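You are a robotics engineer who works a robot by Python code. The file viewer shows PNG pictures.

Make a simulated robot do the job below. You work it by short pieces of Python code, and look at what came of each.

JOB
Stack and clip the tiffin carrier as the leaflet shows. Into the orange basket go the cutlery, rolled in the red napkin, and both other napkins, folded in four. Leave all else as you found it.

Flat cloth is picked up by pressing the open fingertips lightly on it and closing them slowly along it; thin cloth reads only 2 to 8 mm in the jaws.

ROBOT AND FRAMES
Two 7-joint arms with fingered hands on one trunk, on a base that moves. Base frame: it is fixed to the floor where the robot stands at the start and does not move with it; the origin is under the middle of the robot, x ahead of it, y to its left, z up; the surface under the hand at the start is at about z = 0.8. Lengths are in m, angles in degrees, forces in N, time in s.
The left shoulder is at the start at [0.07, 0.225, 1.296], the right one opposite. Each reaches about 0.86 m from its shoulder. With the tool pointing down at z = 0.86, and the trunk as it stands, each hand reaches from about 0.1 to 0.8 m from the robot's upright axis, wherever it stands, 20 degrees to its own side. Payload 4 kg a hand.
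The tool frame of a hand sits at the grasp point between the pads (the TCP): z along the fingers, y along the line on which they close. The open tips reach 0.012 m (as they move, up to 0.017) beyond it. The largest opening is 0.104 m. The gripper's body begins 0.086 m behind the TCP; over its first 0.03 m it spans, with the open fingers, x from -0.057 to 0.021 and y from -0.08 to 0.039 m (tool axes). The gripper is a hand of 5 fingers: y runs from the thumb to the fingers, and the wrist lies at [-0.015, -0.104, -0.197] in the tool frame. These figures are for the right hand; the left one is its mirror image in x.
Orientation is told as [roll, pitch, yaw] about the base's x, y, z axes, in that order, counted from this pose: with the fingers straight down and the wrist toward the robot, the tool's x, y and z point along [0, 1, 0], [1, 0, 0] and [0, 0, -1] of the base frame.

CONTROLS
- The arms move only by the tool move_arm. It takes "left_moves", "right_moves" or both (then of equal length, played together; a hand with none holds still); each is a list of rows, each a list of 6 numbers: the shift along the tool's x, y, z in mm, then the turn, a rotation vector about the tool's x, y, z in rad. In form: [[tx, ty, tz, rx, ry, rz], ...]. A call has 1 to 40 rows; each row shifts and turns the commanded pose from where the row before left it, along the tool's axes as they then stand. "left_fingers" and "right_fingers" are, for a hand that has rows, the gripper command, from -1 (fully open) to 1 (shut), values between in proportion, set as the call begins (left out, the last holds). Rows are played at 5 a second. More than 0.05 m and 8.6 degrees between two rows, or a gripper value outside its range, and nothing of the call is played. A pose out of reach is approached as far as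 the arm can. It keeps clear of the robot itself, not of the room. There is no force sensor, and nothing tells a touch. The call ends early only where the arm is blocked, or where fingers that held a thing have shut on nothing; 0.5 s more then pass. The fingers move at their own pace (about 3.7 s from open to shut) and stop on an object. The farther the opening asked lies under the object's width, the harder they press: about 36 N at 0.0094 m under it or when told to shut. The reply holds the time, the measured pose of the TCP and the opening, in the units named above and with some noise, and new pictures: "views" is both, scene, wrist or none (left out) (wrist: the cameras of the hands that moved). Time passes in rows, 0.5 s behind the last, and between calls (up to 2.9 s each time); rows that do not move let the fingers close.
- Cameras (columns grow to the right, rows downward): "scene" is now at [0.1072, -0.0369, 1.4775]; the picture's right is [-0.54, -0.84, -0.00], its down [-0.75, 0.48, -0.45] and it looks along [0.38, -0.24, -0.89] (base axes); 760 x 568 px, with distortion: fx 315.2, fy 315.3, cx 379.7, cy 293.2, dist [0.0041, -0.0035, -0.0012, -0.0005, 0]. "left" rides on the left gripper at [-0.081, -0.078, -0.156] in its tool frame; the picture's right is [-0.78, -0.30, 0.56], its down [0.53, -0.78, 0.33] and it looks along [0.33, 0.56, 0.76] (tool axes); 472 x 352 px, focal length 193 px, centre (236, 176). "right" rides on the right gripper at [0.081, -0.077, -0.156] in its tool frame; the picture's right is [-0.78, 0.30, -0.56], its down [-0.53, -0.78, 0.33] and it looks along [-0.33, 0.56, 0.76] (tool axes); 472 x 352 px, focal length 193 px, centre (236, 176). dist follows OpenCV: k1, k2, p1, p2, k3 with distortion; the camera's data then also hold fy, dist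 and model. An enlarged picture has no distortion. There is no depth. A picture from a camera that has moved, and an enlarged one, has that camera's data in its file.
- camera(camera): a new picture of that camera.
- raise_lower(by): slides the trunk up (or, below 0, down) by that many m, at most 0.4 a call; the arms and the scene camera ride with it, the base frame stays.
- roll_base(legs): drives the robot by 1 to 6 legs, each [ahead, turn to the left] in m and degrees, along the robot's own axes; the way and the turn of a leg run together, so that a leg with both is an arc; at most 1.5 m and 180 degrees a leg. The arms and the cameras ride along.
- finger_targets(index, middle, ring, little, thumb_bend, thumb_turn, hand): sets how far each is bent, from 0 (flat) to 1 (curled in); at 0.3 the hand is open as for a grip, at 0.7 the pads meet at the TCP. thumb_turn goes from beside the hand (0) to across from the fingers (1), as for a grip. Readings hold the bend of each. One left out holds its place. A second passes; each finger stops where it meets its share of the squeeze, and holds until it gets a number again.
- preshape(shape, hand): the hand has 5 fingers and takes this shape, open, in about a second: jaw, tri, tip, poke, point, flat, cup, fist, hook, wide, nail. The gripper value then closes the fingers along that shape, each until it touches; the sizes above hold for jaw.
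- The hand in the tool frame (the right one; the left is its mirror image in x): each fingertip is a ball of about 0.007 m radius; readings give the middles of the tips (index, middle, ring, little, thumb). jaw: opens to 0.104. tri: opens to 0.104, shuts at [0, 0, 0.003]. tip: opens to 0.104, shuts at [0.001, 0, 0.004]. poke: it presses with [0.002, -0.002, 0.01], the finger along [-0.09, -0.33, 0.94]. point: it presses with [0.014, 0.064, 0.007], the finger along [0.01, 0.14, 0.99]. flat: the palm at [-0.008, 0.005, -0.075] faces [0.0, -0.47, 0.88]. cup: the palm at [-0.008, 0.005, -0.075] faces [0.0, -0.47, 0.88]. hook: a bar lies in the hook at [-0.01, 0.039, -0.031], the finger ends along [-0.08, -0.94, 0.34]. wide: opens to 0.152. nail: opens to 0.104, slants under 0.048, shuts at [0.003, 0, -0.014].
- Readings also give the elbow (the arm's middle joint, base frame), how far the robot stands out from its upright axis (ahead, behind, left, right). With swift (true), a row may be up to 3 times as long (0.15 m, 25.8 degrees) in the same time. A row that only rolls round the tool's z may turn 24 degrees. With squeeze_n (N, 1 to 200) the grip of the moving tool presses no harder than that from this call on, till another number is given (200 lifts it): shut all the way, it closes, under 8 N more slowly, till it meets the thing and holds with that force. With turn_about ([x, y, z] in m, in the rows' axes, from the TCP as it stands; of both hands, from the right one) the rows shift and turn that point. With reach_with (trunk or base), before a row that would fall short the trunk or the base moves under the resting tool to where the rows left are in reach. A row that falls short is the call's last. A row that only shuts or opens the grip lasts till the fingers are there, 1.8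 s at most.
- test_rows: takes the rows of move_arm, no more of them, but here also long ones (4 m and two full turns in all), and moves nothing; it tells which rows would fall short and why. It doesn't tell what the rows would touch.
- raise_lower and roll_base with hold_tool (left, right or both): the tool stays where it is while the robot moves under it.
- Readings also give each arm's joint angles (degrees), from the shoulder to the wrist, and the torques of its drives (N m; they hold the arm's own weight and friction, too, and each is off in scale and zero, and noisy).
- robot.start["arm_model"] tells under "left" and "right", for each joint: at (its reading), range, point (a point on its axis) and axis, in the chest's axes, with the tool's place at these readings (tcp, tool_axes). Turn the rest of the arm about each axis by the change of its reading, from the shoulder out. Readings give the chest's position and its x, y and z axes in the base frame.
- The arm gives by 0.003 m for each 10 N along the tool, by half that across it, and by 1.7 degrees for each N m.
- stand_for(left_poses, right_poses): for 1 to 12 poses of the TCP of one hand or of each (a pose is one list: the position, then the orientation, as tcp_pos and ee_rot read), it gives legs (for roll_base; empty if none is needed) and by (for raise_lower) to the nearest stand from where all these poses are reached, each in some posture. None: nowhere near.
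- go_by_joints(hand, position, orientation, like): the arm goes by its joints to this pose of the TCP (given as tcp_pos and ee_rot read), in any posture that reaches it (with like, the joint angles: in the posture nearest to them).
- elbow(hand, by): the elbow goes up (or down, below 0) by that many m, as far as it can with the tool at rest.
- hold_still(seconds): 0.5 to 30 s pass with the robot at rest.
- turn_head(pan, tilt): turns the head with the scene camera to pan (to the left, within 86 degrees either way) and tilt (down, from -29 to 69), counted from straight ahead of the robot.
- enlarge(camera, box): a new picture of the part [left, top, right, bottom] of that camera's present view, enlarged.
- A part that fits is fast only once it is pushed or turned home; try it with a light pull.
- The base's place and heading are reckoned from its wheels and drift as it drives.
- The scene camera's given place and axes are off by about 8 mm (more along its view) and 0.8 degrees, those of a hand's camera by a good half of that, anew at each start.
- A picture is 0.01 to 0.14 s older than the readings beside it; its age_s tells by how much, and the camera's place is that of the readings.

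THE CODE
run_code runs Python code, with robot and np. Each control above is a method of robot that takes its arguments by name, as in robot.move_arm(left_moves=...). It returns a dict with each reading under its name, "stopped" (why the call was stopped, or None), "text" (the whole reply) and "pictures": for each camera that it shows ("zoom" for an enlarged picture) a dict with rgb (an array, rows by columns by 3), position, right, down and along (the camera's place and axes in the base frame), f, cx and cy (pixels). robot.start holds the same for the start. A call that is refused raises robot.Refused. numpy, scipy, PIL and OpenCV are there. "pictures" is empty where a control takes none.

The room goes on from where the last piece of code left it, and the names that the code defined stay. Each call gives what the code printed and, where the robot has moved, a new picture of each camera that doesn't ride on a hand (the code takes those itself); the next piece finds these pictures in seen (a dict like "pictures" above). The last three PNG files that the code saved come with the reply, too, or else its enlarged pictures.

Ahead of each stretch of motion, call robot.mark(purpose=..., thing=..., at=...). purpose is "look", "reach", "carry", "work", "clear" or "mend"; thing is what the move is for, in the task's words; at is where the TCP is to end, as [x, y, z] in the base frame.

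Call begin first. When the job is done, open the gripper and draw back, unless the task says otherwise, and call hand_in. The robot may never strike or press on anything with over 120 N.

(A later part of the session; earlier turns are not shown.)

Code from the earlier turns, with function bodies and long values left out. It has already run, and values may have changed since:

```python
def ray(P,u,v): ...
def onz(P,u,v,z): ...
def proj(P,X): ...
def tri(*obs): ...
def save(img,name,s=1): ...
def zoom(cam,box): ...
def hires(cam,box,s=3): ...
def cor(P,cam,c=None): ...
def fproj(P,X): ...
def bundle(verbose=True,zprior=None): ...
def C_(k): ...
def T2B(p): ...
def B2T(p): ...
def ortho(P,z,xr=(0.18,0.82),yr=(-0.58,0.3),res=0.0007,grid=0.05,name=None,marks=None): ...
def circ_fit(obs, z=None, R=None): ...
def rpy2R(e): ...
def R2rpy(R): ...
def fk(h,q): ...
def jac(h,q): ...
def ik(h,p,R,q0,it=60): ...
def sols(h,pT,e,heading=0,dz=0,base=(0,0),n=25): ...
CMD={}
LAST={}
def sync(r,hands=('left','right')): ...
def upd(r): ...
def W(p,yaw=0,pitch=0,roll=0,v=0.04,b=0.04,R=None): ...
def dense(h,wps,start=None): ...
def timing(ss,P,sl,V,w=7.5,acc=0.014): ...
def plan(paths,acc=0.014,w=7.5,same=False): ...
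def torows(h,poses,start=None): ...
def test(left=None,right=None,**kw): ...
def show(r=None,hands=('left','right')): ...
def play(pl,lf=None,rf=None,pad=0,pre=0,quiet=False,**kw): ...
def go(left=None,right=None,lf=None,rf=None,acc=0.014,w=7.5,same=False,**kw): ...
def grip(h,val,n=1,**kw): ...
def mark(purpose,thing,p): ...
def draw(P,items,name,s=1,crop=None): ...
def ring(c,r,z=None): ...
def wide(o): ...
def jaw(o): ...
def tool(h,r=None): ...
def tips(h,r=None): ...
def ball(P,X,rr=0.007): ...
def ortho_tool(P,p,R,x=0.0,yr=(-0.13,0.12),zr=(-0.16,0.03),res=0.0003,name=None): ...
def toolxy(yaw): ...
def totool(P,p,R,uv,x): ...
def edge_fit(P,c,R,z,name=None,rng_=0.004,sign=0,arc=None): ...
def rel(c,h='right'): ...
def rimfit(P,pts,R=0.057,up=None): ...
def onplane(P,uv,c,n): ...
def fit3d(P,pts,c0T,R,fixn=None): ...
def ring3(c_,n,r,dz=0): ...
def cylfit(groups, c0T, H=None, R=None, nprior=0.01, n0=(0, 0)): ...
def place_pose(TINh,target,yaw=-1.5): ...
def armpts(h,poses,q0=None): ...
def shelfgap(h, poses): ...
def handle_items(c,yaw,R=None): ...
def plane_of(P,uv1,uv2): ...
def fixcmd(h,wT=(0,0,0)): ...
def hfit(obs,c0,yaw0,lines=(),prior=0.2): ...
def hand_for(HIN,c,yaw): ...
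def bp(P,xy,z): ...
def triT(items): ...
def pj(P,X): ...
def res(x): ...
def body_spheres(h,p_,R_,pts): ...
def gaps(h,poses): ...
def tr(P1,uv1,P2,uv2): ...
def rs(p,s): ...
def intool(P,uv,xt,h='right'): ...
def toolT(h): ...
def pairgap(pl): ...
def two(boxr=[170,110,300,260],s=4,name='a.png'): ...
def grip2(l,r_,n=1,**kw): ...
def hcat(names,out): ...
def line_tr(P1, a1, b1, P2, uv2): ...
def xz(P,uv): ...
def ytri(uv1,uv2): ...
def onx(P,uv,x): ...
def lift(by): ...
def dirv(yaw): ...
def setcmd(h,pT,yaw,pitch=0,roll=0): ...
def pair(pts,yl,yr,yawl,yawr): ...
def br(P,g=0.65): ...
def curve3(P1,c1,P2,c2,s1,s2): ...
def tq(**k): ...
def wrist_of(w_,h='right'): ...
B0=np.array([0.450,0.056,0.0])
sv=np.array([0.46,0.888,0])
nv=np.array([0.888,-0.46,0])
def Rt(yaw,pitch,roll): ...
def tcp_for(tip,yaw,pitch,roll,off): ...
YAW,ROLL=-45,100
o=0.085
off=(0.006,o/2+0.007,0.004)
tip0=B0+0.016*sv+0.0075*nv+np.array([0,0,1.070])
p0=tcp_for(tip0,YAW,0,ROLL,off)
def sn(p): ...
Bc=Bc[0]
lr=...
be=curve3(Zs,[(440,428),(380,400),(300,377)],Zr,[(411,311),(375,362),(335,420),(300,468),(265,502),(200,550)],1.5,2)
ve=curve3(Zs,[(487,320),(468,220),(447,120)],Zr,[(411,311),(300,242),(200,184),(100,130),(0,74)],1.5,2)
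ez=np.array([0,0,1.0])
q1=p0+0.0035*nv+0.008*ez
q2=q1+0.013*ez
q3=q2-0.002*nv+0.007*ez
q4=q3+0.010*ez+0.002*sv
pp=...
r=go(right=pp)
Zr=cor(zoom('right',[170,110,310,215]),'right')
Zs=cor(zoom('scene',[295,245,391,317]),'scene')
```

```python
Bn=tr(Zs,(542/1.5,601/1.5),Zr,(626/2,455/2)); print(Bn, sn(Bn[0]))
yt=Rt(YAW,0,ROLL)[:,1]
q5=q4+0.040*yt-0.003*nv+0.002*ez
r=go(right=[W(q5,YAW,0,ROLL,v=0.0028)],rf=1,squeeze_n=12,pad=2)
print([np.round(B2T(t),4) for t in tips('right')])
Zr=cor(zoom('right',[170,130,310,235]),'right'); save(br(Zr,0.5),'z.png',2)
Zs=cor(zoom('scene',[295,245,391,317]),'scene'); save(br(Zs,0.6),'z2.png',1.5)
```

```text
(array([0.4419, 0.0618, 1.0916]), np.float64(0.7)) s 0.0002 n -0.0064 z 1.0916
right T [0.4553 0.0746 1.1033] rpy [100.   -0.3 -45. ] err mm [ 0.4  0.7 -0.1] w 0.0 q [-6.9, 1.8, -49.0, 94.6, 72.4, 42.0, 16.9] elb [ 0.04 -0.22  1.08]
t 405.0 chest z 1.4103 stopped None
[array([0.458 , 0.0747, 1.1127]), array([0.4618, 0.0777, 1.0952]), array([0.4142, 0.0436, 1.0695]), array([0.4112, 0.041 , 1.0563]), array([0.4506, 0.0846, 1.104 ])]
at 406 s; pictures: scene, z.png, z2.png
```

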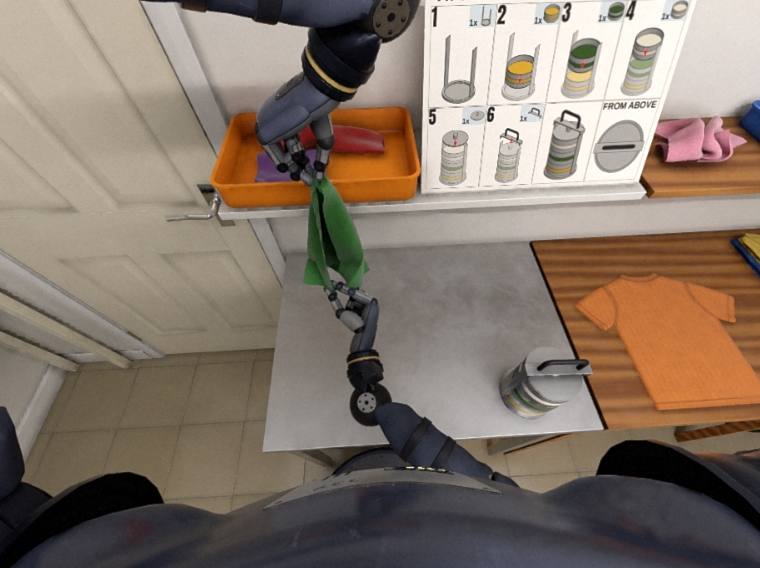

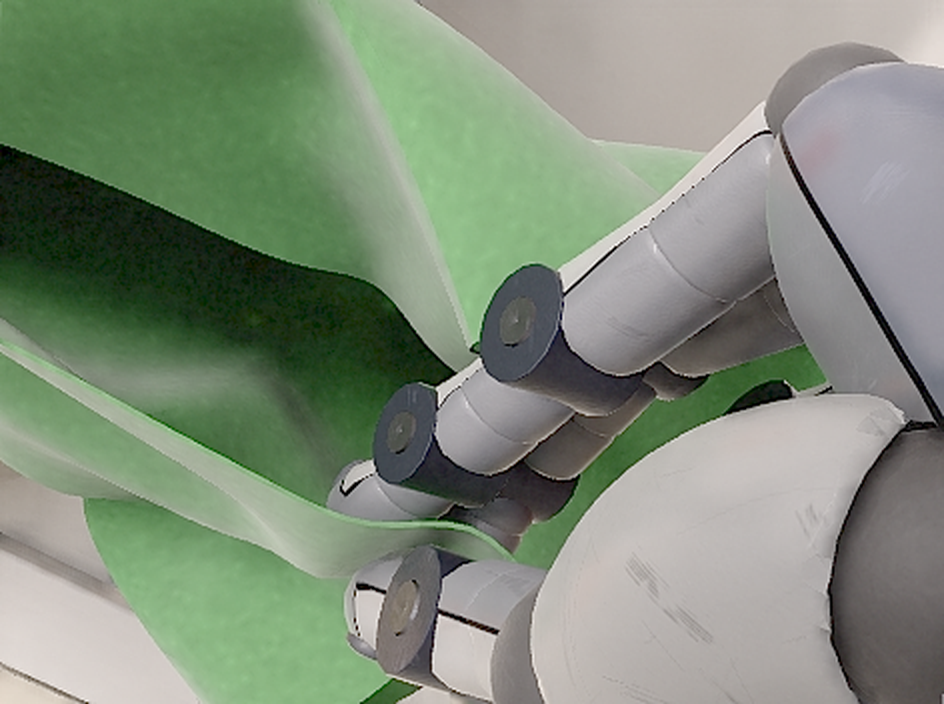

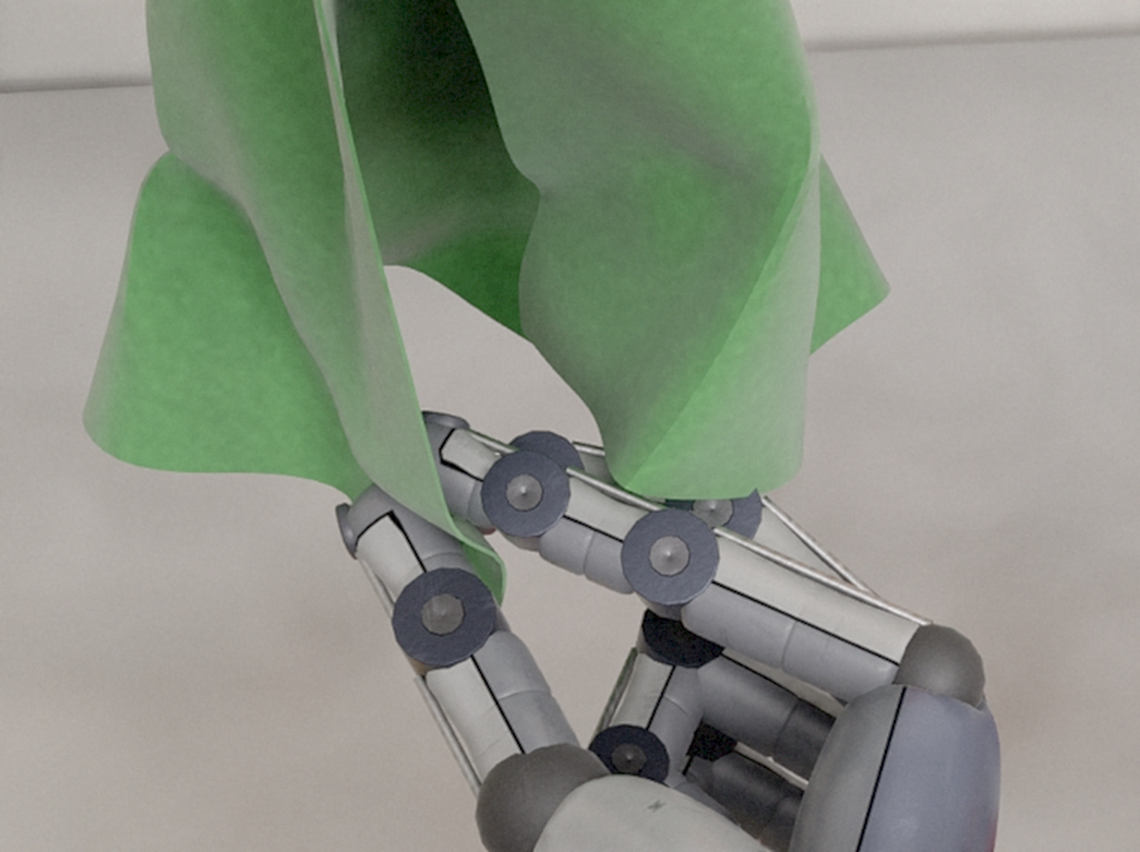

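```python
from scipy.spatial.transform import Rotation as Rot
def rows_of(h,poses):
    p,R=CMD[h]; out=[]
    for q,S in poses:
        out.append([*(R.T@(q-p)*1000),*Rot.from_matrix(R.T@S).as_rotvec()]); p,R=q,S
    return [[float(x) for x in r_] for r_ in out]
def pose(p,yaw,pitch,roll):
    w_=W(p,yaw,pitch,roll); return (w_['p'],w_['R'])
def sm(t): return t*t*(3-2*t)
def chk(pl):
    kw={h+'_moves':rows_of(h,pl[h]) for h in pl}
    for h in pl:
        a=np.array(kw[h+'_moves']); print(h,'max step',np.linalg.norm(a[:,:3],axis=1).max().round(1),np.degrees(np.linalg.norm(a[:,3:],axis=1).max()).round(1),gaps(h,pl[h]))
    if len(pl)==2: print(pairgap(pl))
    t=robot.test_rows(**kw); print([l for l in t['text'].split('\n') if 'fingertips' not in l])
def play(pl,pad=0,**k):
    kw={h+'_moves':rows_of(h,pl[h])+[[0]*6]*pad for h in pl}
    r=robot.move_arm(**kw,**k)
    for h in pl: CMD[h]=pl[h][-1]
    upd(r); show(r,tuple(pl.keys())); return r
L0=B2T(CMD['left'][0]); R0=B2T(CMD['right'][0]); print(L0,R0,np.linalg.norm(L0-R0))
def swing(N=22,Lf=(0.44,0.188,1.15),Rf=(0.435,-0.022,1.15),lo=(88,48,-15),ro=(8,0,18)):
    Lf=np.array(Lf);Rf=np.array(Rf); M0=(L0+R0)/2; M1=(Lf+Rf)/2; d0=L0-R0; d1=Lf-Rf
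    l0=np.linalg.norm(d0); l1=np.linalg.norm(d1); om=np.arccos(d0@d1/l0/l1)
    pl={'left':[],'right':[]}
    for i in range(1,N+1):
        t=i/N; u=0.5*t+0.5*sm(t)
        e=(np.sin((1-u)*om)*d0/l0+np.sin(u*om)*d1/l1)/np.sin(om); l=l0+(l1-l0)*min(1,2*u)
        M=M0+(M1-M0)*u; back=np.array([-0.025*np.sin(np.pi*min(1,u*1.3)),0,0])
        pl['left'].append(pose(M+e*l/2,80+(lo[0]-80)*u,lo[1]*u,lo[2]*u))
        pl['right'].append(pose(M-e*l/2+back,-45+(ro[0]+45)*u,ro[1]*u,100+(ro[2]-100)*u))
    return pl
pl=swing(); chk(pl)
```

```text
[0.497 0.08  1.33 ] [0.4548 0.0739 1.1034] 0.23057262269916687
left max step 13.0 2.9 {'carrier': (0.512, 'thumb'), 'shelf': (0.077, 'cam'), 'wall': (0.224, 'cam'), 'table': (0.336, 'knuckle')}
right max step 8.6 5.5 {'carrier': (0.121, 'forearm'), 'shelf': (0.077, 'knuckle'), 'wall': (0.32, 'knuckle'), 'table': (0.221, 'forearm'), 'ik': False}
(np.float64(0.198), 'hand', 'cam', 21)
['right hand would fall short: row 13, 14, 15, 16, 17, 18, 19, 20 (row 13: joint 5 at its end (1 is at the shoulder); short by 0.004 m and 3.0 degrees; another posture of the arm reaches the last pose; with reach_with the robot looks for a place from which the rows are in reach)']
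at 406 s; pictures: scene
```

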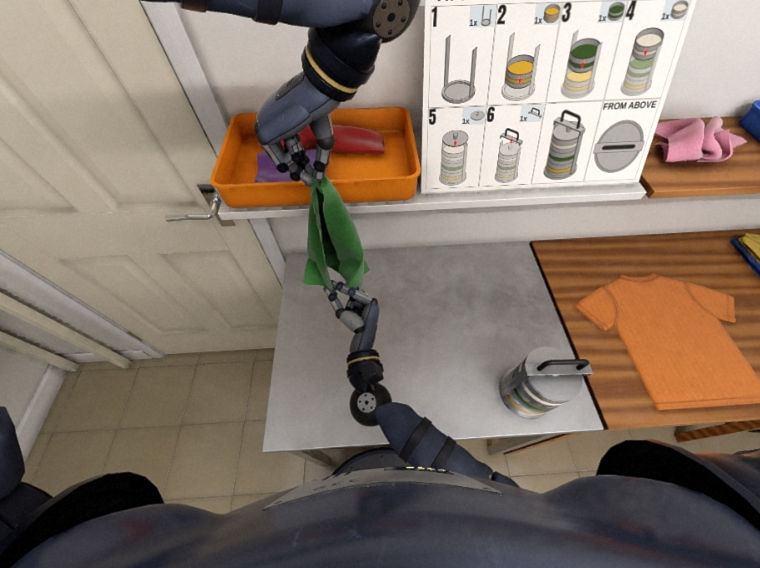

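```python
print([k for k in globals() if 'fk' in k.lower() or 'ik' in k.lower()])
AM=robot.start['arm_model']
def FK(h,q,chest=None):
    m=AM[h]; T=np.eye(4); pts=[]; axs=[]
    for i in range(7):
        a=np.array(m['axis'][i]); p=np.array(m['point'][i])
        pts.append(T[:3,:3]@p+T[:3,3]); axs.append(T[:3,:3]@a)
        Ri=Rot.from_rotvec(a*np.radians(q[i]-m['at'][i])).as_matrix(); Ti=np.eye(4); Ti[:3,:3]=Ri; Ti[:3,3]=p-Ri@p
        T=T@Ti
    tcp=T[:3,:3]@np.array(m['tcp'])+T[:3,3]; Rr=T[:3,:3]@np.array(m['tool_axes']).T
    C=np.array(LAST['chest axes']).T if isinstance(LAST,dict) and 'chest axes' in LAST else np.array(r['chest axes']).T
    c=np.array(r['chest position'])
    return C@tcp+c, C@Rr, [C@p+c for p in pts],[C@a for a in axs]
qr=np.array(r['right_joint angles']); p,R,pts,axs=FK('right',qr)
print(p,r['right_tcp_pos'],np.round(R-CMD['right'][1],3)); print(np.round([B2T(x) for x in pts],3))
```

```text
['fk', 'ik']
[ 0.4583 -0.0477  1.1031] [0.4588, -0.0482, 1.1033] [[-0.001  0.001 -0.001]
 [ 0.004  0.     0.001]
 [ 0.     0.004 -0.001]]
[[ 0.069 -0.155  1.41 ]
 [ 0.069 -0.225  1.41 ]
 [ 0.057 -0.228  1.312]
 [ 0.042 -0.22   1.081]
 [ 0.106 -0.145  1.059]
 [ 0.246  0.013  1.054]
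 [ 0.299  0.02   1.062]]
at 406 s; pictures: none, as the robot has not moved
```

```python
from scipy.optimize import least_squares
def swivel(pts,h):
    S,E,Wr=pts[1],pts[3],(pts[5]+pts[6])/2
    u=(Wr-S)/np.linalg.norm(Wr-S); dn=np.array([0,0,-1.0]); dn=dn-u*(dn@u); dn/=np.linalg.norm(dn)
    out=np.cross(dn,u)*(1 if h=='right' else -1); e=E-S
    return np.degrees(np.arctan2(e@out,e@dn))
def iksw(h,p,R,sw,q0):
    def f(q):
        a,B,pts,_=FK(h,q)
        return np.r_[(a-p)*1000,Rot.from_matrix(B@R.T).as_rotvec()*200,swivel(pts,h)-sw]
    s=least_squares(f,q0); return s.x,s.cost
print('now',swivel(pts,'right'))
path=[CMD['right']]+pl['right']
q=qr.copy()
for i in [0,4,8,11,14,18,22]:
    out=[]
    qq=np.array([20,30,-60,110,45,-50,60.])
    for sw in (0,15,30,45,60,75):
        qq,c=iksw('right',*path[i],sw,qq)
        a=qq[4:].copy()
        out.append('%d:(%4.0f,%4.0f,%4.0f)%s'%(sw,*a,'' if c<1 else '!'))
    print(i,' '.join(out))
```

```text
now -5.820764693283635
0 0:(  78,  46,  15) 15:(  89,  58,  14) 30:(  99,  70,  14) 45:( 108,  81,  17) 60:( 117,  91,  21) 75:( 128, 101,  27)
4 0:( -82, -33, 170) 15:( -77, -46, 174) 30:( -71, -58, 179) 45:( -65, -70, 184) 60:( -58, -81, 190) 75:( -51, -91, 197)
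8 0:( -24, -30, 103) 15:( -36, -37, 125) 30:( -42, -45, 142) 45:( -44, -55, 155) 60:( -43, -64, 166) 75:( -41, -74, 177)
11 0:(   5, -49,  65) 15:(  -2, -49,  84) 30:(  -9, -50, 103) 45:( -14, -53, 121) 60:( -18, -57, 137) 75:( -21, -62, 153)
14 0:(  12, -72,  48) 15:(  12, -69,  62) 30:(  12, -66,  77) 45:(  10, -63,  93) 60:(   8, -61, 108) 75:(   5, -59, 125)
18 0:(  10, -93,  33) 15:(  16, -90,  47) 30:(  20, -86,  60) 45:(  24, -81,  73) 60:(  27, -75,  85) 75:(  28, -68,  99)
22 0:(   5,-103,  24) 15:(  13,-101,  37) 30:(  21, -97,  50) 45:(  27, -92,  63) 60:(  32, -85,  75) 75:(  36, -77,  87)
at 406 s; pictures: none, as the robot has not moved
```

```python
def swing(N=22,Lf=(0.44,0.188,1.15),Rf=(0.435,-0.022,1.15),lo=(88,48,-15),ro=(8,0,18),ky=2.0,kr=1.0):
    Lf=np.array(Lf);Rf=np.array(Rf); M0=(L0+R0)/2; M1=(Lf+Rf)/2; d0=L0-R0; d1=Lf-Rf
    l0=np.linalg.norm(d0); l1=np.linalg.norm(d1); om=np.arccos(d0@d1/l0/l1)
    pl={'left':[],'right':[]}
    for i in range(1,N+1):
        t=i/N; u=0.5*t+0.5*sm(t)
        e=(np.sin((1-u)*om)*d0/l0+np.sin(u*om)*d1/l1)/np.sin(om); l=l0+(l1-l0)*min(1,2*u)
        M=M0+(M1-M0)*u; back=np.array([-0.025*np.sin(np.pi*min(1,u*1.3)**0.7),0,0])
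        uy=1-(1-u)**ky; ur=u**kr
        pl['left'].append(pose(M+e*l/2,80+(lo[0]-80)*u,lo[1]*u,lo[2]*u))
        pl['right'].append(pose(M-e*l/2+back,-45+(ro[0]+45)*uy,ro[1]*u,100+(ro[2]-100)*ur))
    return pl
for ky,kr in [(2,1),(2.5,1.2),(3,1.3),(3.5,1.5)]:
    pl=swing(ky=ky,kr=kr); print(ky,kr); chk(pl)
    path=[CMD['right']]+pl['right']; qq=qr.copy(); o=[]
    for i in range(0,23,2):
        qq,c=iksw('right',*path[i],0,qq); o.append('(%.0f,%.0f)'%(qq[4],qq[5]))
    print(' '.join(o))
```

```text
2 1
left max step 13.0 2.9 {'carrier': (0.512, 'thumb'), 'shelf': (0.077, 'cam'), 'wall': (0.224, 'cam'), 'table': (0.336, 'knuckle')}
right max step 9.3 5.9 {'carrier': (0.107, 'forearm'), 'shelf': (0.074, 'knuckle'), 'wall': (0.317, 'knuckle'), 'table': (0.221, 'forearm'), 'ik': False}
(np.float64(0.198), 'hand', 'cam', 21)
['right hand would fall short: row 15, 16, 17, 18, 19, 20 (row 15: joint 3, 5 at its end (1 is at the shoulder); short by 0.004 m and 3.0 degrees; another posture of the arm reaches the last pose; with reach_with the robot looks for a place from which the rows are in reach)']
(78,46) (84,36) (101,23) (160,16) (202,30) (210,48) (210,65) (207,77) (202,87) (196,94) (190,100) (185,103)
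2.5 1.2
left max step 13.0 2.9 {'carrier': (0.512, 'thumb'), 'shelf': (0.077, 'cam'), 'wall': (0.224, 'cam'), 'table': (0.336, 'knuckle')}
right max step 9.3 5.8 {'carrier': (0.092, 'forearm'), 'shelf': (0.074, 'knuckle'), 'wall': (0.316, 'knuckle'), 'table': (0.218, 'forearm'), 'ik': False}
(np.float64(0.198), 'hand', 'cam', 21)
['every row is in reach']
(78,46) (79,35) (87,17) (17,-8) (46,-29) (45,-48) (41,-63) (35,-76) (27,-85) (19,-93) (11,-99) (5,-103)
3 1.3
left max step 13.0 2.9 {'carrier': (0.512, 'thumb'), 'shelf': (0.077, 'cam'), 'wall': (0.224, 'cam'), 'table': (0.336, 'knuckle')}
right max step 9.3 5.8 {'carrier': (0.083, 'forearm'), 'shelf': (0.073, 'knuckle'), 'wall': (0.316, 'knuckle'), 'table': (0.217, 'forearm'), 'ik': False}
(np.float64(0.198), 'hand', 'cam', 21)
['every row is in reach']
(78,46) (76,33) (78,13) (59,-10) (59,-32) (53,-50) (46,-64) (38,-75) (29,-85) (20,-93) (12,-99) (5,-103)
3.5 1.5
left max step 13.0 2.9 {'carrier': (0.512, 'thumb'), 'shelf': (0.077, 'cam'), 'wall': (0.224, 'cam'), 'table': (0.336, 'knuckle')}
right max step 9.3 5.9 {'carrier': (0.073, 'forearm'), 'shelf': (0.073, 'knuckle'), 'wall': (0.315, 'knuckle'), 'table': (0.215, 'forearm'), 'ik': False}
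(np.float64(0.198), 'hand', 'cam', 21)
['every row is in reach']
(78,46) (73,31) (56,10) (86,-14) (71,-34) (62,-51) (53,-63) (43,-74) (33,-83) (22,-92) (13,-99) (5,-103)
at 406 s; pictures: scene
```

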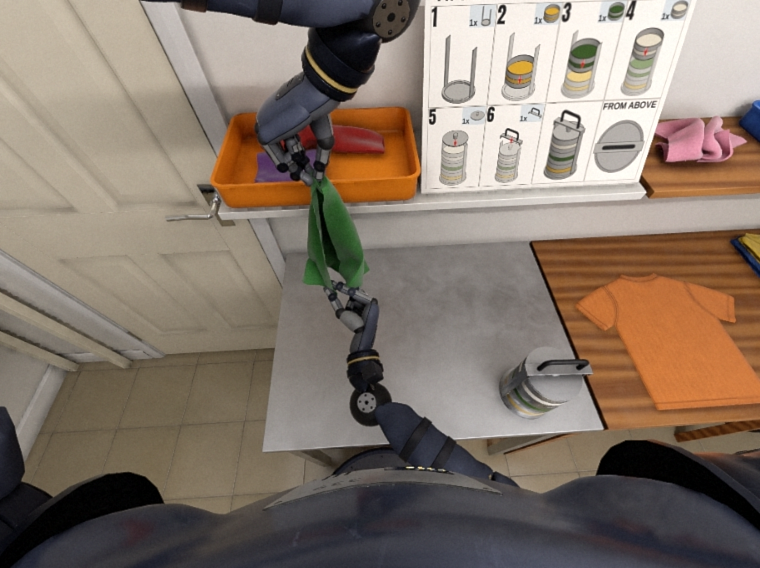

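```python
pl=swing(N=24,Lf=(0.44,0.196,1.15),Rf=(0.435,-0.024,1.15),ky=3,kr=1.3); chk(pl)
mark('work','green napkin',(0.435,-0.024,1.15))
r=play(pl,pad=1)
Zs=cor(zoom('scene',[220,240,460,420]),'scene'); save(br(Zs,0.7),'z2.png',1.5)
rr=robot.camera(camera='right'); Pr=cor(rr['pictures']['right'],'right'); save(br(Pr,0.7),'r.png',2)
rr=robot.camera(camera='left'); Pl=cor(rr['pictures']['left'],'left'); save(br(Pl,0.7),'l.png',2)
```

```text
left max step 12.2 2.7 {'carrier': (0.512, 'thumb'), 'shelf': (0.077, 'cam'), 'wall': (0.224, 'cam'), 'table': (0.336, 'knuckle')}
right max step 8.7 5.3 {'carrier': (0.082, 'forearm'), 'shelf': (0.074, 'knuckle'), 'wall': (0.316, 'knuckle'), 'table': (0.216, 'forearm'), 'ik': False}
(np.float64(0.208), 'hand', 'cam', 23)
['every row is in reach']
left T [0.4394 0.1956 1.1489] rpy [-14.7  47.9  88.5] err mm [-0.6 -0.4 -1.1] w 0.0 q [105.4, 66.4, -119.8, 128.7, 78.9, -59.7, 162.6] elb [0.22 0.52 1.44]
right T [ 0.4354 -0.0237  1.1506] rpy [18.1  0.1  8. ] err mm [0.4 0.3 0.6] w 0.0 q [26.0, 17.6, -37.9, 130.4, 21.7, -97.3, 51.3] elb [ 0.22 -0.31  1.13]
t 412.1 chest z 1.4092 stopped None
at 413 s; pictures: scene, z2.png, r.png, l.png
```

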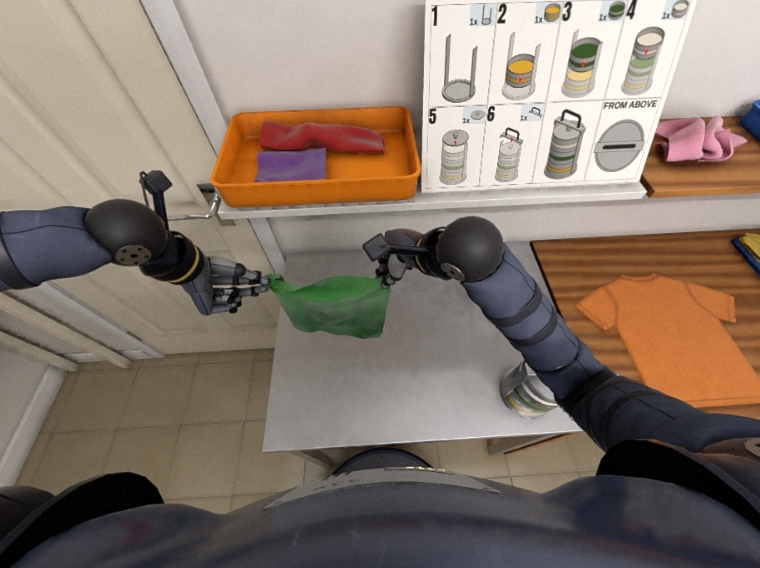

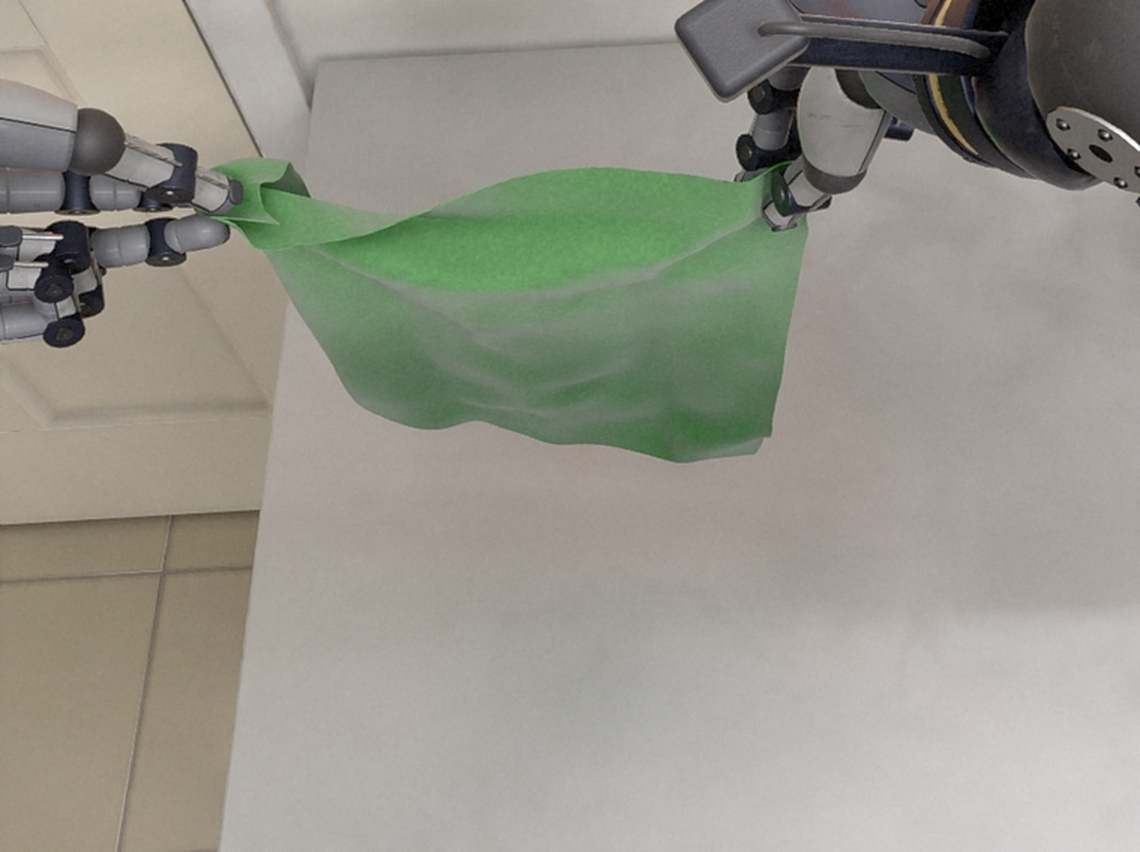

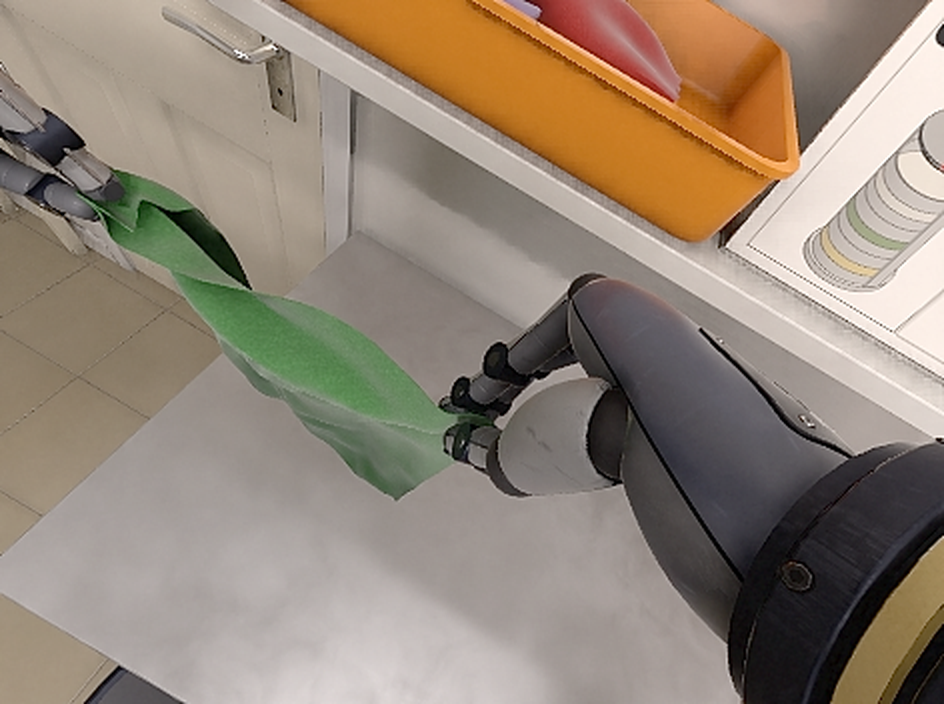

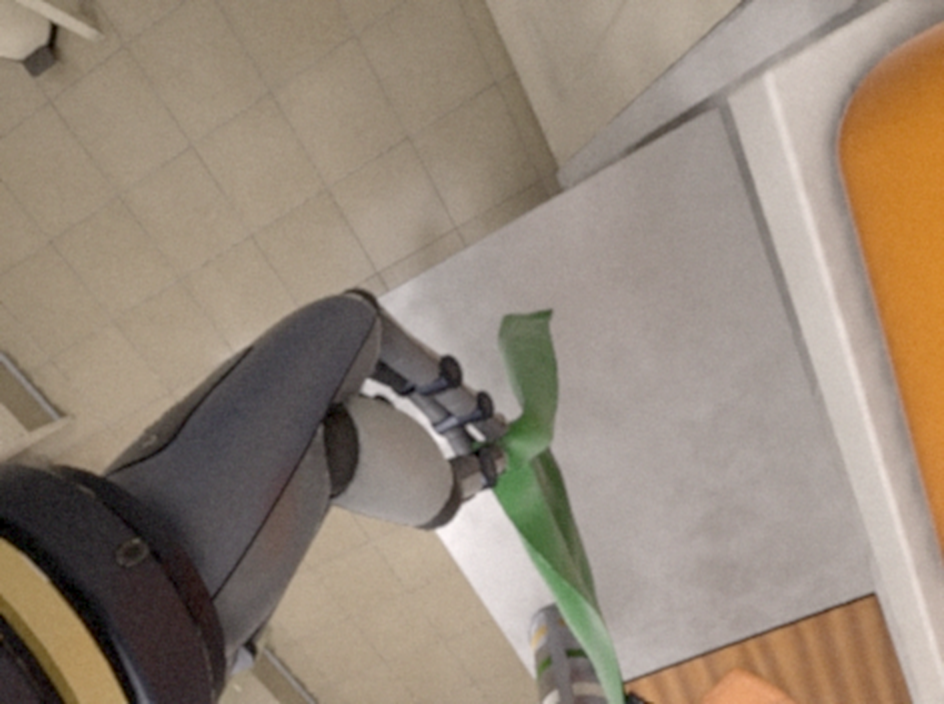

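```python
Zl=cor(zoom('left',[200,140,380,275]),'left'); save(br(Zl,0.7),'z.png',2)
Zr=cor(zoom('right',[30,70,270,250]),'right'); save(br(Zr,0.6),'z3.png',2)
print('bl',tr(Zs,(357/1.5,402/1.5),Pl,(503/2,318/2)))
print('D',tr(Zs,(771/1.5,436/1.5),Pr,(398/2,498/2)),tr(Zs,(755/1.5,453/1.5),Pr,(398/2,498/2)))
for z in (0.88,0.9,0.92): print(z,np.round(B2T(onz(Pl,552/2,310/2,z)),3),np.round(B2T(onz(Pl,503/2,318/2,z)),3))
print([np.round(B2T(t),4) for t in tips('left')],[np.round(B2T(t),4) for t in tips('right')])
```

```text
bl (array([0.4677, 0.1934, 0.9253]), np.float64(5.1))
D (array([ 0.4291, -0.0169,  0.9418]), np.float64(1.6)) (array([ 0.4345, -0.0134,  0.912 ]), np.float64(7.3))
0.88 [0.518 0.168 0.88 ] [0.465 0.186 0.88 ]
0.9 [0.516 0.173 0.9  ] [0.465 0.19  0.9  ]
0.92 [0.515 0.178 0.92 ] [0.466 0.194 0.92 ]
[array([0.4479, 0.1939, 1.1489]), array([0.4315, 0.1902, 1.1478]), array([0.4001, 0.2366, 1.1905]), array([0.387 , 0.2367, 1.1922]), array([0.4394, 0.1848, 1.158 ])] [array([ 0.4357, -0.0139,  1.1499]), array([ 0.4371, -0.0283,  1.1439]), array([ 0.4363, -0.0668,  1.2041]), array([ 0.4374, -0.0811,  1.207 ]), array([ 0.4276, -0.0232,  1.1474])]
at 413 s; pictures: z.png, z3.png
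```

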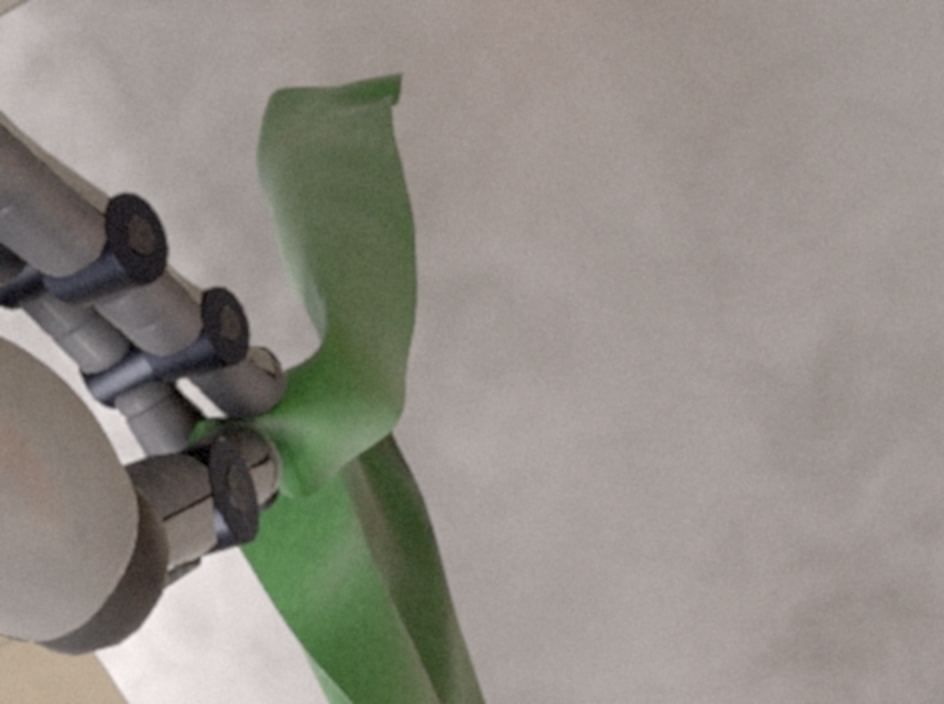

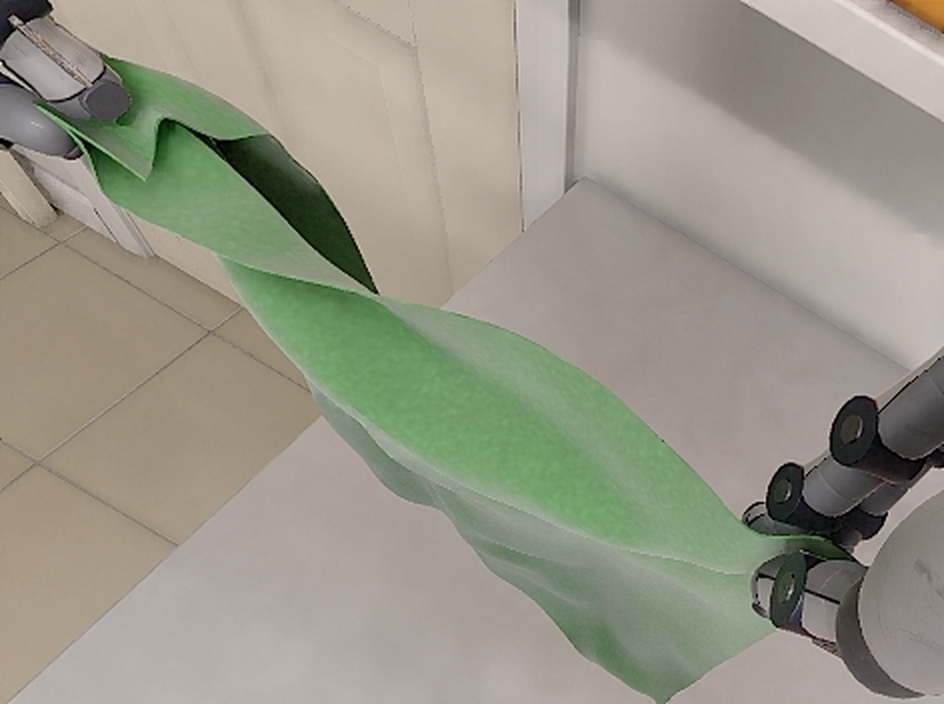

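```python
r=robot.elbow(hand='right',by=0.18); upd(r); show(r)
print(r['text'][:200])
```

```text
left T [0.4396 0.1963 1.1483] rpy [-14.7  48.   88.4] err mm [-0.4  0.3 -1.7] w 0.0 q [105.2, 66.3, -119.9, 128.6, 78.7, -59.5, 162.6] elb [0.22 0.52 1.44]
right T [ 0.4354 -0.0232  1.1498] rpy [18.1  0.1  7.9] err mm [ 0.4  0.8 -0.2] w 0.0 q [67.1, 39.5, -82.6, 130.3, 36.9, -74.5, 89.9] elb [ 0.32 -0.42  1.31]
t 414.7 chest z 1.4101 stopped None
time: 414.7
left_tcp_pos: [0.4758, 0.0734, 1.1483]
left_ee_rot: [-14.7, 48.0, 73.1]
left_width: 0.0
left_shape: tri
left_bend: [0.71, 0.72, 1.0, 1.0, 0.64, 1.0]
left_fingertips: [[-0.008, -0.001, 0.00
at 415 s; pictures: scene
```

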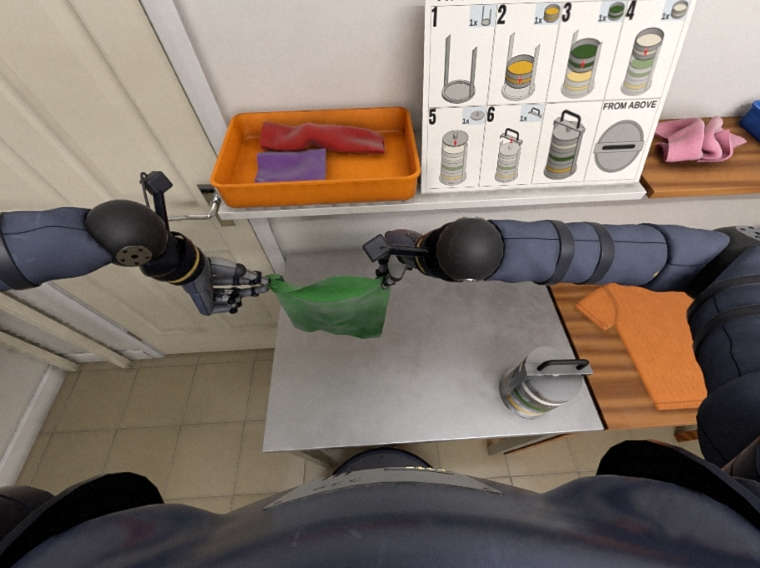

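```python
def both(pts,gap=0.226):
    L=[];Rr=[]
    for (x,ym,z,v,b,lo,ro) in pts:
        L.append(W((x+0.003,ym+gap/2,z),*lo,v=v,b=b)); Rr.append(W((x,ym-gap/2,z+0.004),*ro,v=v,b=b))
    return L,Rr
lo=(86,46,-15); ro=(8,0,18)
A=[(0.435,0.112,1.045,0.025,0.015,lo,ro),(0.43,0.085,1.026,0.012,0.015,lo,ro),(0.43,0.04,1.018,0.012,0.02,lo,ro)]
Bp=[(0.455,0.01,0.99,0.016,0.03,lo,ro),(0.52,0.0,0.94,0.02,0.04,lo,ro),(0.605,0.0,0.89,0.02,0.01,lo,ro)]
Cp=[(0.565,0.0,0.885,0.02,0.02,lo,ro),(0.51,0.0,0.85,0.02,0.02,(84,42,-10),ro),(0.42,0.0,0.83,0.015,0.01,(82,38,-5),ro)]
for seq in (A,A+Bp,A+Bp+Cp):
    L,Rr=both(seq); pl=plan({'left':L,'right':Rr},same=True); print(len(pl['left'])); 
    if len(pl['left'])<=40: chk(pl)
```

```text
13
left max step 23.6 0.6 {'carrier': (0.472, 'thumb'), 'shelf': (0.063, 'cam'), 'wall': (0.305, 'cam'), 'table': (0.205, 'knuckle')}
right max step 22.4 0.0 {'carrier': (0.155, 'forearm'), 'shelf': (0.077, 'knuckle'), 'wall': (0.32, 'knuckle'), 'table': (0.24, 'knuckle')}
(np.float64(0.208), 'hand', 'cam', 0)
['every row is in reach']
25
left max step 24.5 0.6 {'carrier': (0.447, 'thumb'), 'shelf': (0.027, 'cam'), 'wall': (0.135, 'cam'), 'table': (0.077, 'knuckle')}
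right max step 23.3 0.0 {'carrier': (0.109, 'forearm'), 'shelf': (0.069, 'forearm'), 'wall': (0.15, 'knuckle'), 'table': (0.112, 'knuckle')}
(np.float64(0.208), 'hand', 'cam', 0)
['every row is in reach']
36
left max step 24.5 2.3 {'carrier': (0.413, 'thumb'), 'shelf': (0.027, 'cam'), 'wall': (0.14, 'cam'), 'table': (0.031, 'knuckle')}
right max step 23.3 0.0 {'carrier': (0.008, 'forearm'), 'shelf': (0.072, 'forearm'), 'wall': (0.154, 'knuckle'), 'table': (0.052, 'knuckle')}
(np.float64(0.196), 'forearm', 'cam', 35)
['every row is in reach']
at 415 s; pictures: scene
```

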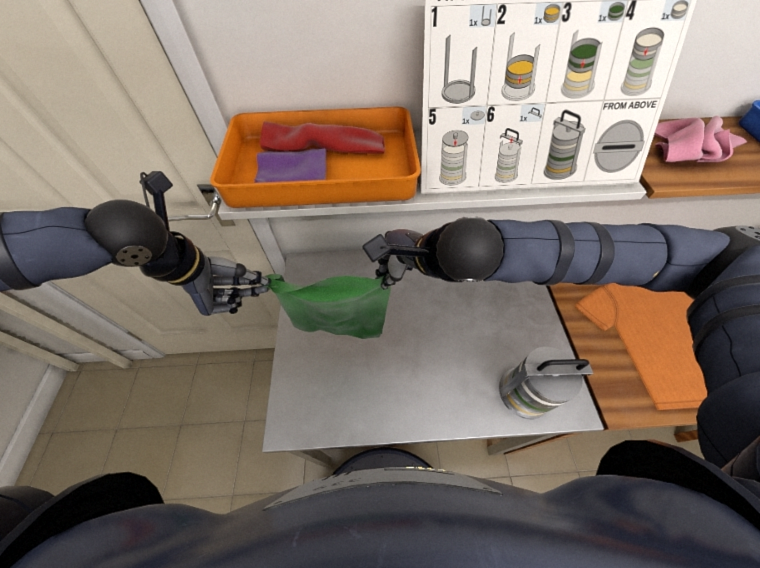

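```python
A=[(0.435,0.118,1.045,0.025,0.015,lo,ro),(0.43,0.10,1.027,0.012,0.012,lo,ro),(0.43,0.06,1.018,0.012,0.02,lo,ro)]
L,Rr=both(A); pl=plan({'left':L,'right':Rr},same=True)
mark('work','green napkin',(0.43,-0.053,1.022))
r=play(pl)
Zs=cor(zoom('scene',[250,270,450,420]),'scene'); save(br(Zs,0.7),'z2.png',1.5)
Zl=cor(zoom('left',[190,120,430,300]),'left'); save(br(Zl,0.7),'z.png',2)
```

```text
left T [0.4329 0.1721 1.017 ] rpy [-15.1  46.3  86.4] err mm [-0.1 -0.9 -1. ] w 0.0 q [75.9, 58.0, -111.6, 120.1, 55.6, -53.7, 170.5] elb [0.26 0.49 1.36]
right T [ 0.4297 -0.0514  1.0228] rpy [18.1  0.1  8. ] err mm [-0.3  1.6  0.8] w 0.0 q [54.0, 43.6, -91.4, 121.7, 18.0, -58.8, 91.4] elb [ 0.27 -0.44  1.26]
t 417.8 chest z 1.4096 stopped None
at 418 s; pictures: scene, z2.png, z.png
```

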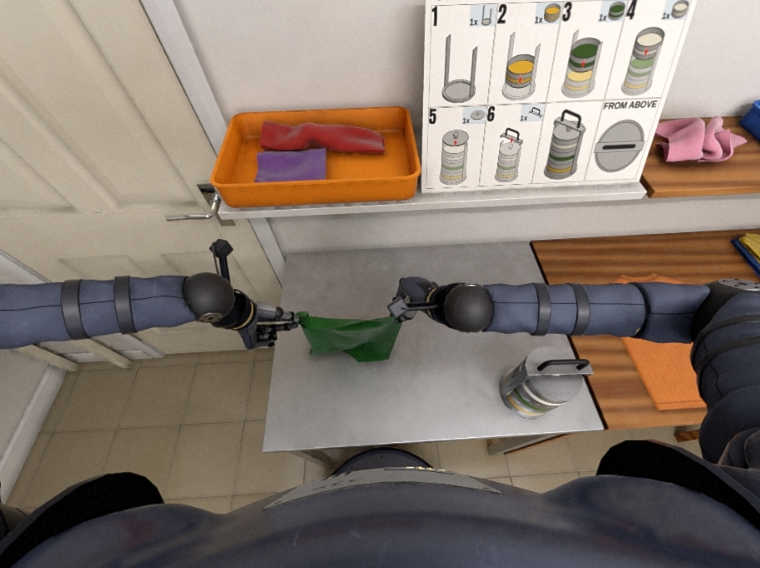

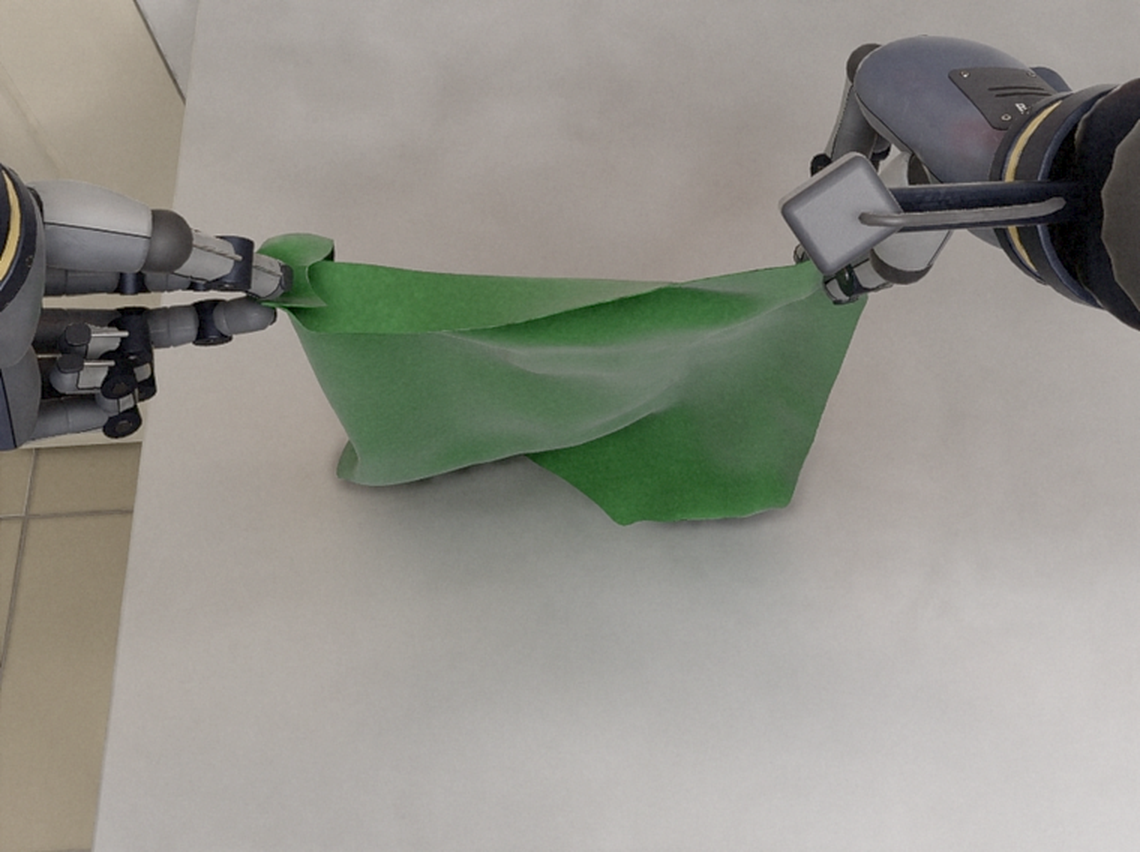

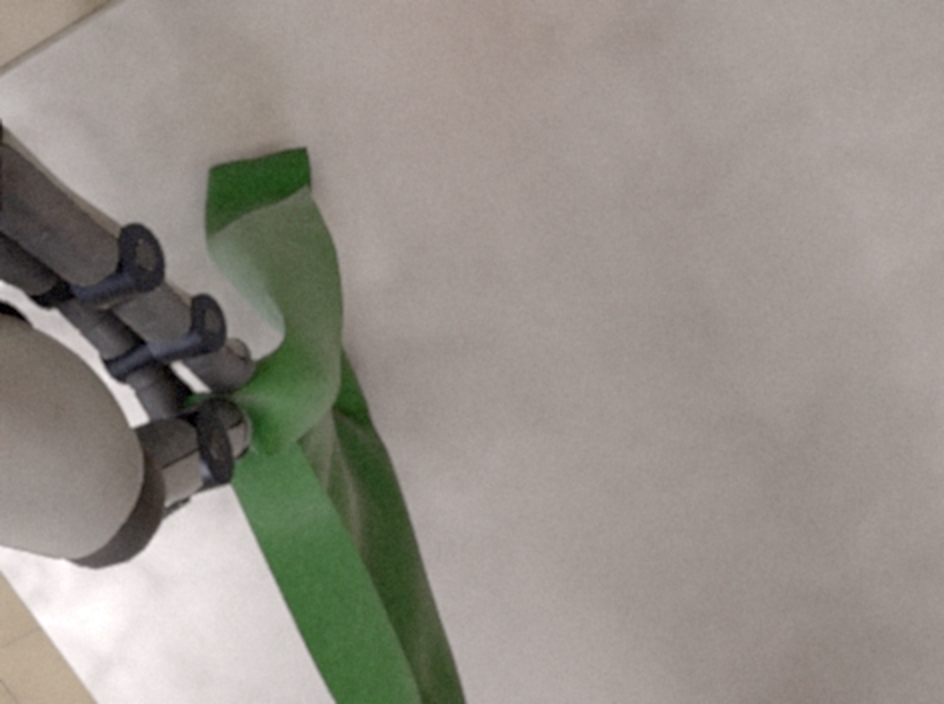

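```python
for lo2 in [(80,46,-15),(80,46,-22),(74,46,-22)]:
    Bp=[(0.47,0.03,1.01,0.014,0.02,lo2,ro),(0.505,0.012,0.975,0.014,0.02,lo2,ro)]
    L,Rr=both(Bp); pl=plan({'left':L,'right':Rr},same=True); print(lo2,len(pl['left'])); chk(pl)
```

```text
(80, 46, -15) 9
left max step 12.9 1.6 {'carrier': (0.462, 'thumb'), 'shelf': (0.003, 'cam'), 'wall': (0.229, 'cam'), 'table': (0.162, 'knuckle')}
right max step 12.9 0.0 {'carrier': (0.13, 'forearm'), 'shelf': (0.083, 'hand'), 'wall': (0.25, 'knuckle'), 'table': (0.197, 'knuckle')}
(np.float64(0.212), 'hand', 'cam', 0)
['every row is in reach']
(80, 46, -22) 9
left max step 12.9 1.3 {'carrier': (0.46, 'thumb'), 'shelf': (0.016, 'cam'), 'wall': (0.249, 'cam'), 'table': (0.158, 'knuckle')}
right max step 12.9 0.0 {'carrier': (0.13, 'forearm'), 'shelf': (0.083, 'hand'), 'wall': (0.25, 'knuckle'), 'table': (0.197, 'knuckle')}
(np.float64(0.212), 'hand', 'cam', 0)
['every row is in reach']
(74, 46, -22) 9
left max step 12.9 2.2 {'carrier': (0.462, 'thumb'), 'shelf': (0.011, 'cam'), 'wall': (0.242, 'cam'), 'table': (0.158, 'knuckle')}
right max step 12.9 0.0 {'carrier': (0.13, 'forearm'), 'shelf': (0.083, 'hand'), 'wall': (0.25, 'knuckle'), 'table': (0.197, 'knuckle')}
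(np.float64(0.213), 'hand', 'cam', 0)
['every row is in reach']
at 418 s; pictures: scene
```

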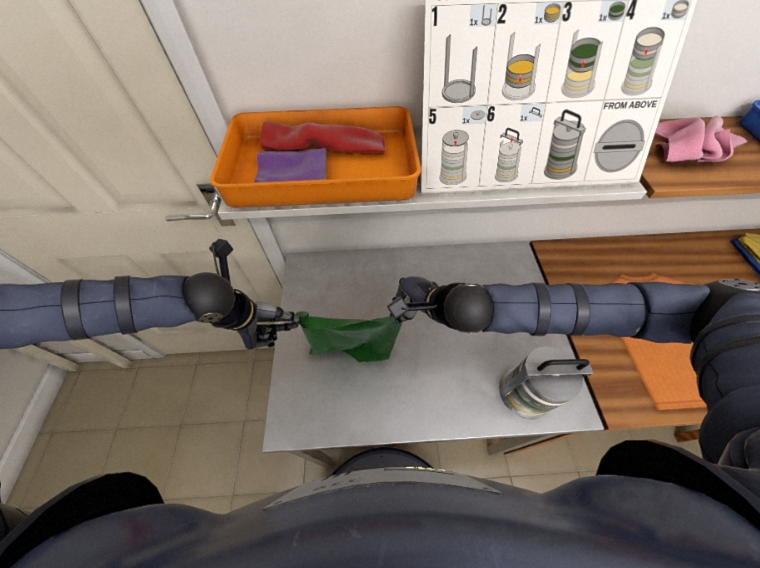

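```python
for lo2 in [(86,55,-30),(86,60,-25),(84,50,-35),(90,55,-35)]:
    Bp=[(0.47,0.03,1.01,0.012,0.02,lo2,ro),(0.505,0.012,0.975,0.014,0.02,lo2,ro)]
    L,Rr=both(Bp); pl=plan({'left':L,'right':Rr},same=True); print(lo2,len(pl['left'])); chk(pl)
```

```text
(86, 55, -30) 9
left max step 13.7 4.1 {'carrier': (0.464, 'thumb'), 'shelf': (0.048, 'cam'), 'wall': (0.279, 'cam'), 'table': (0.146, 'knuckle')}
right max step 13.7 0.0 {'carrier': (0.13, 'forearm'), 'shelf': (0.083, 'hand'), 'wall': (0.25, 'knuckle'), 'table': (0.197, 'knuckle')}
(np.float64(0.213), 'hand', 'cam', 0)
['every row is in reach']
(86, 60, -25) 9
left max step 13.7 4.1 {'carrier': (0.469, 'knuckle'), 'shelf': (0.041, 'cam'), 'wall': (0.263, 'cam'), 'table': (0.146, 'knuckle')}
right max step 13.7 0.0 {'carrier': (0.13, 'forearm'), 'shelf': (0.083, 'hand'), 'wall': (0.25, 'knuckle'), 'table': (0.197, 'knuckle')}
(np.float64(0.215), 'hand', 'cam', 0)
['every row is in reach']
(84, 50, -35) 9
left max step 13.7 4.5 {'carrier': (0.457, 'thumb'), 'shelf': (0.056, 'cam'), 'wall': (0.292, 'cam'), 'table': (0.146, 'knuckle')}
right max step 13.7 0.0 {'carrier': (0.13, 'forearm'), 'shelf': (0.083, 'hand'), 'wall': (0.25, 'knuckle'), 'table': (0.197, 'knuckle')}
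(np.float64(0.209), 'hand', 'cam', 4)
['every row is in reach']
(90, 55, -35) 9
left max step 13.7 5.9 {'carrier': (0.456, 'knuckle'), 'shelf': (0.067, 'cam'), 'wall': (0.301, 'cam'), 'table': (0.143, 'knuckle')}
right max step 13.7 0.0 {'carrier': (0.13, 'forearm'), 'shelf': (0.083, 'hand'), 'wall': (0.25, 'knuckle'), 'table': (0.197, 'knuckle')}
(np.float64(0.21), 'hand', 'cam', 4)
['every row is in reach']
at 418 s; pictures: scene
```

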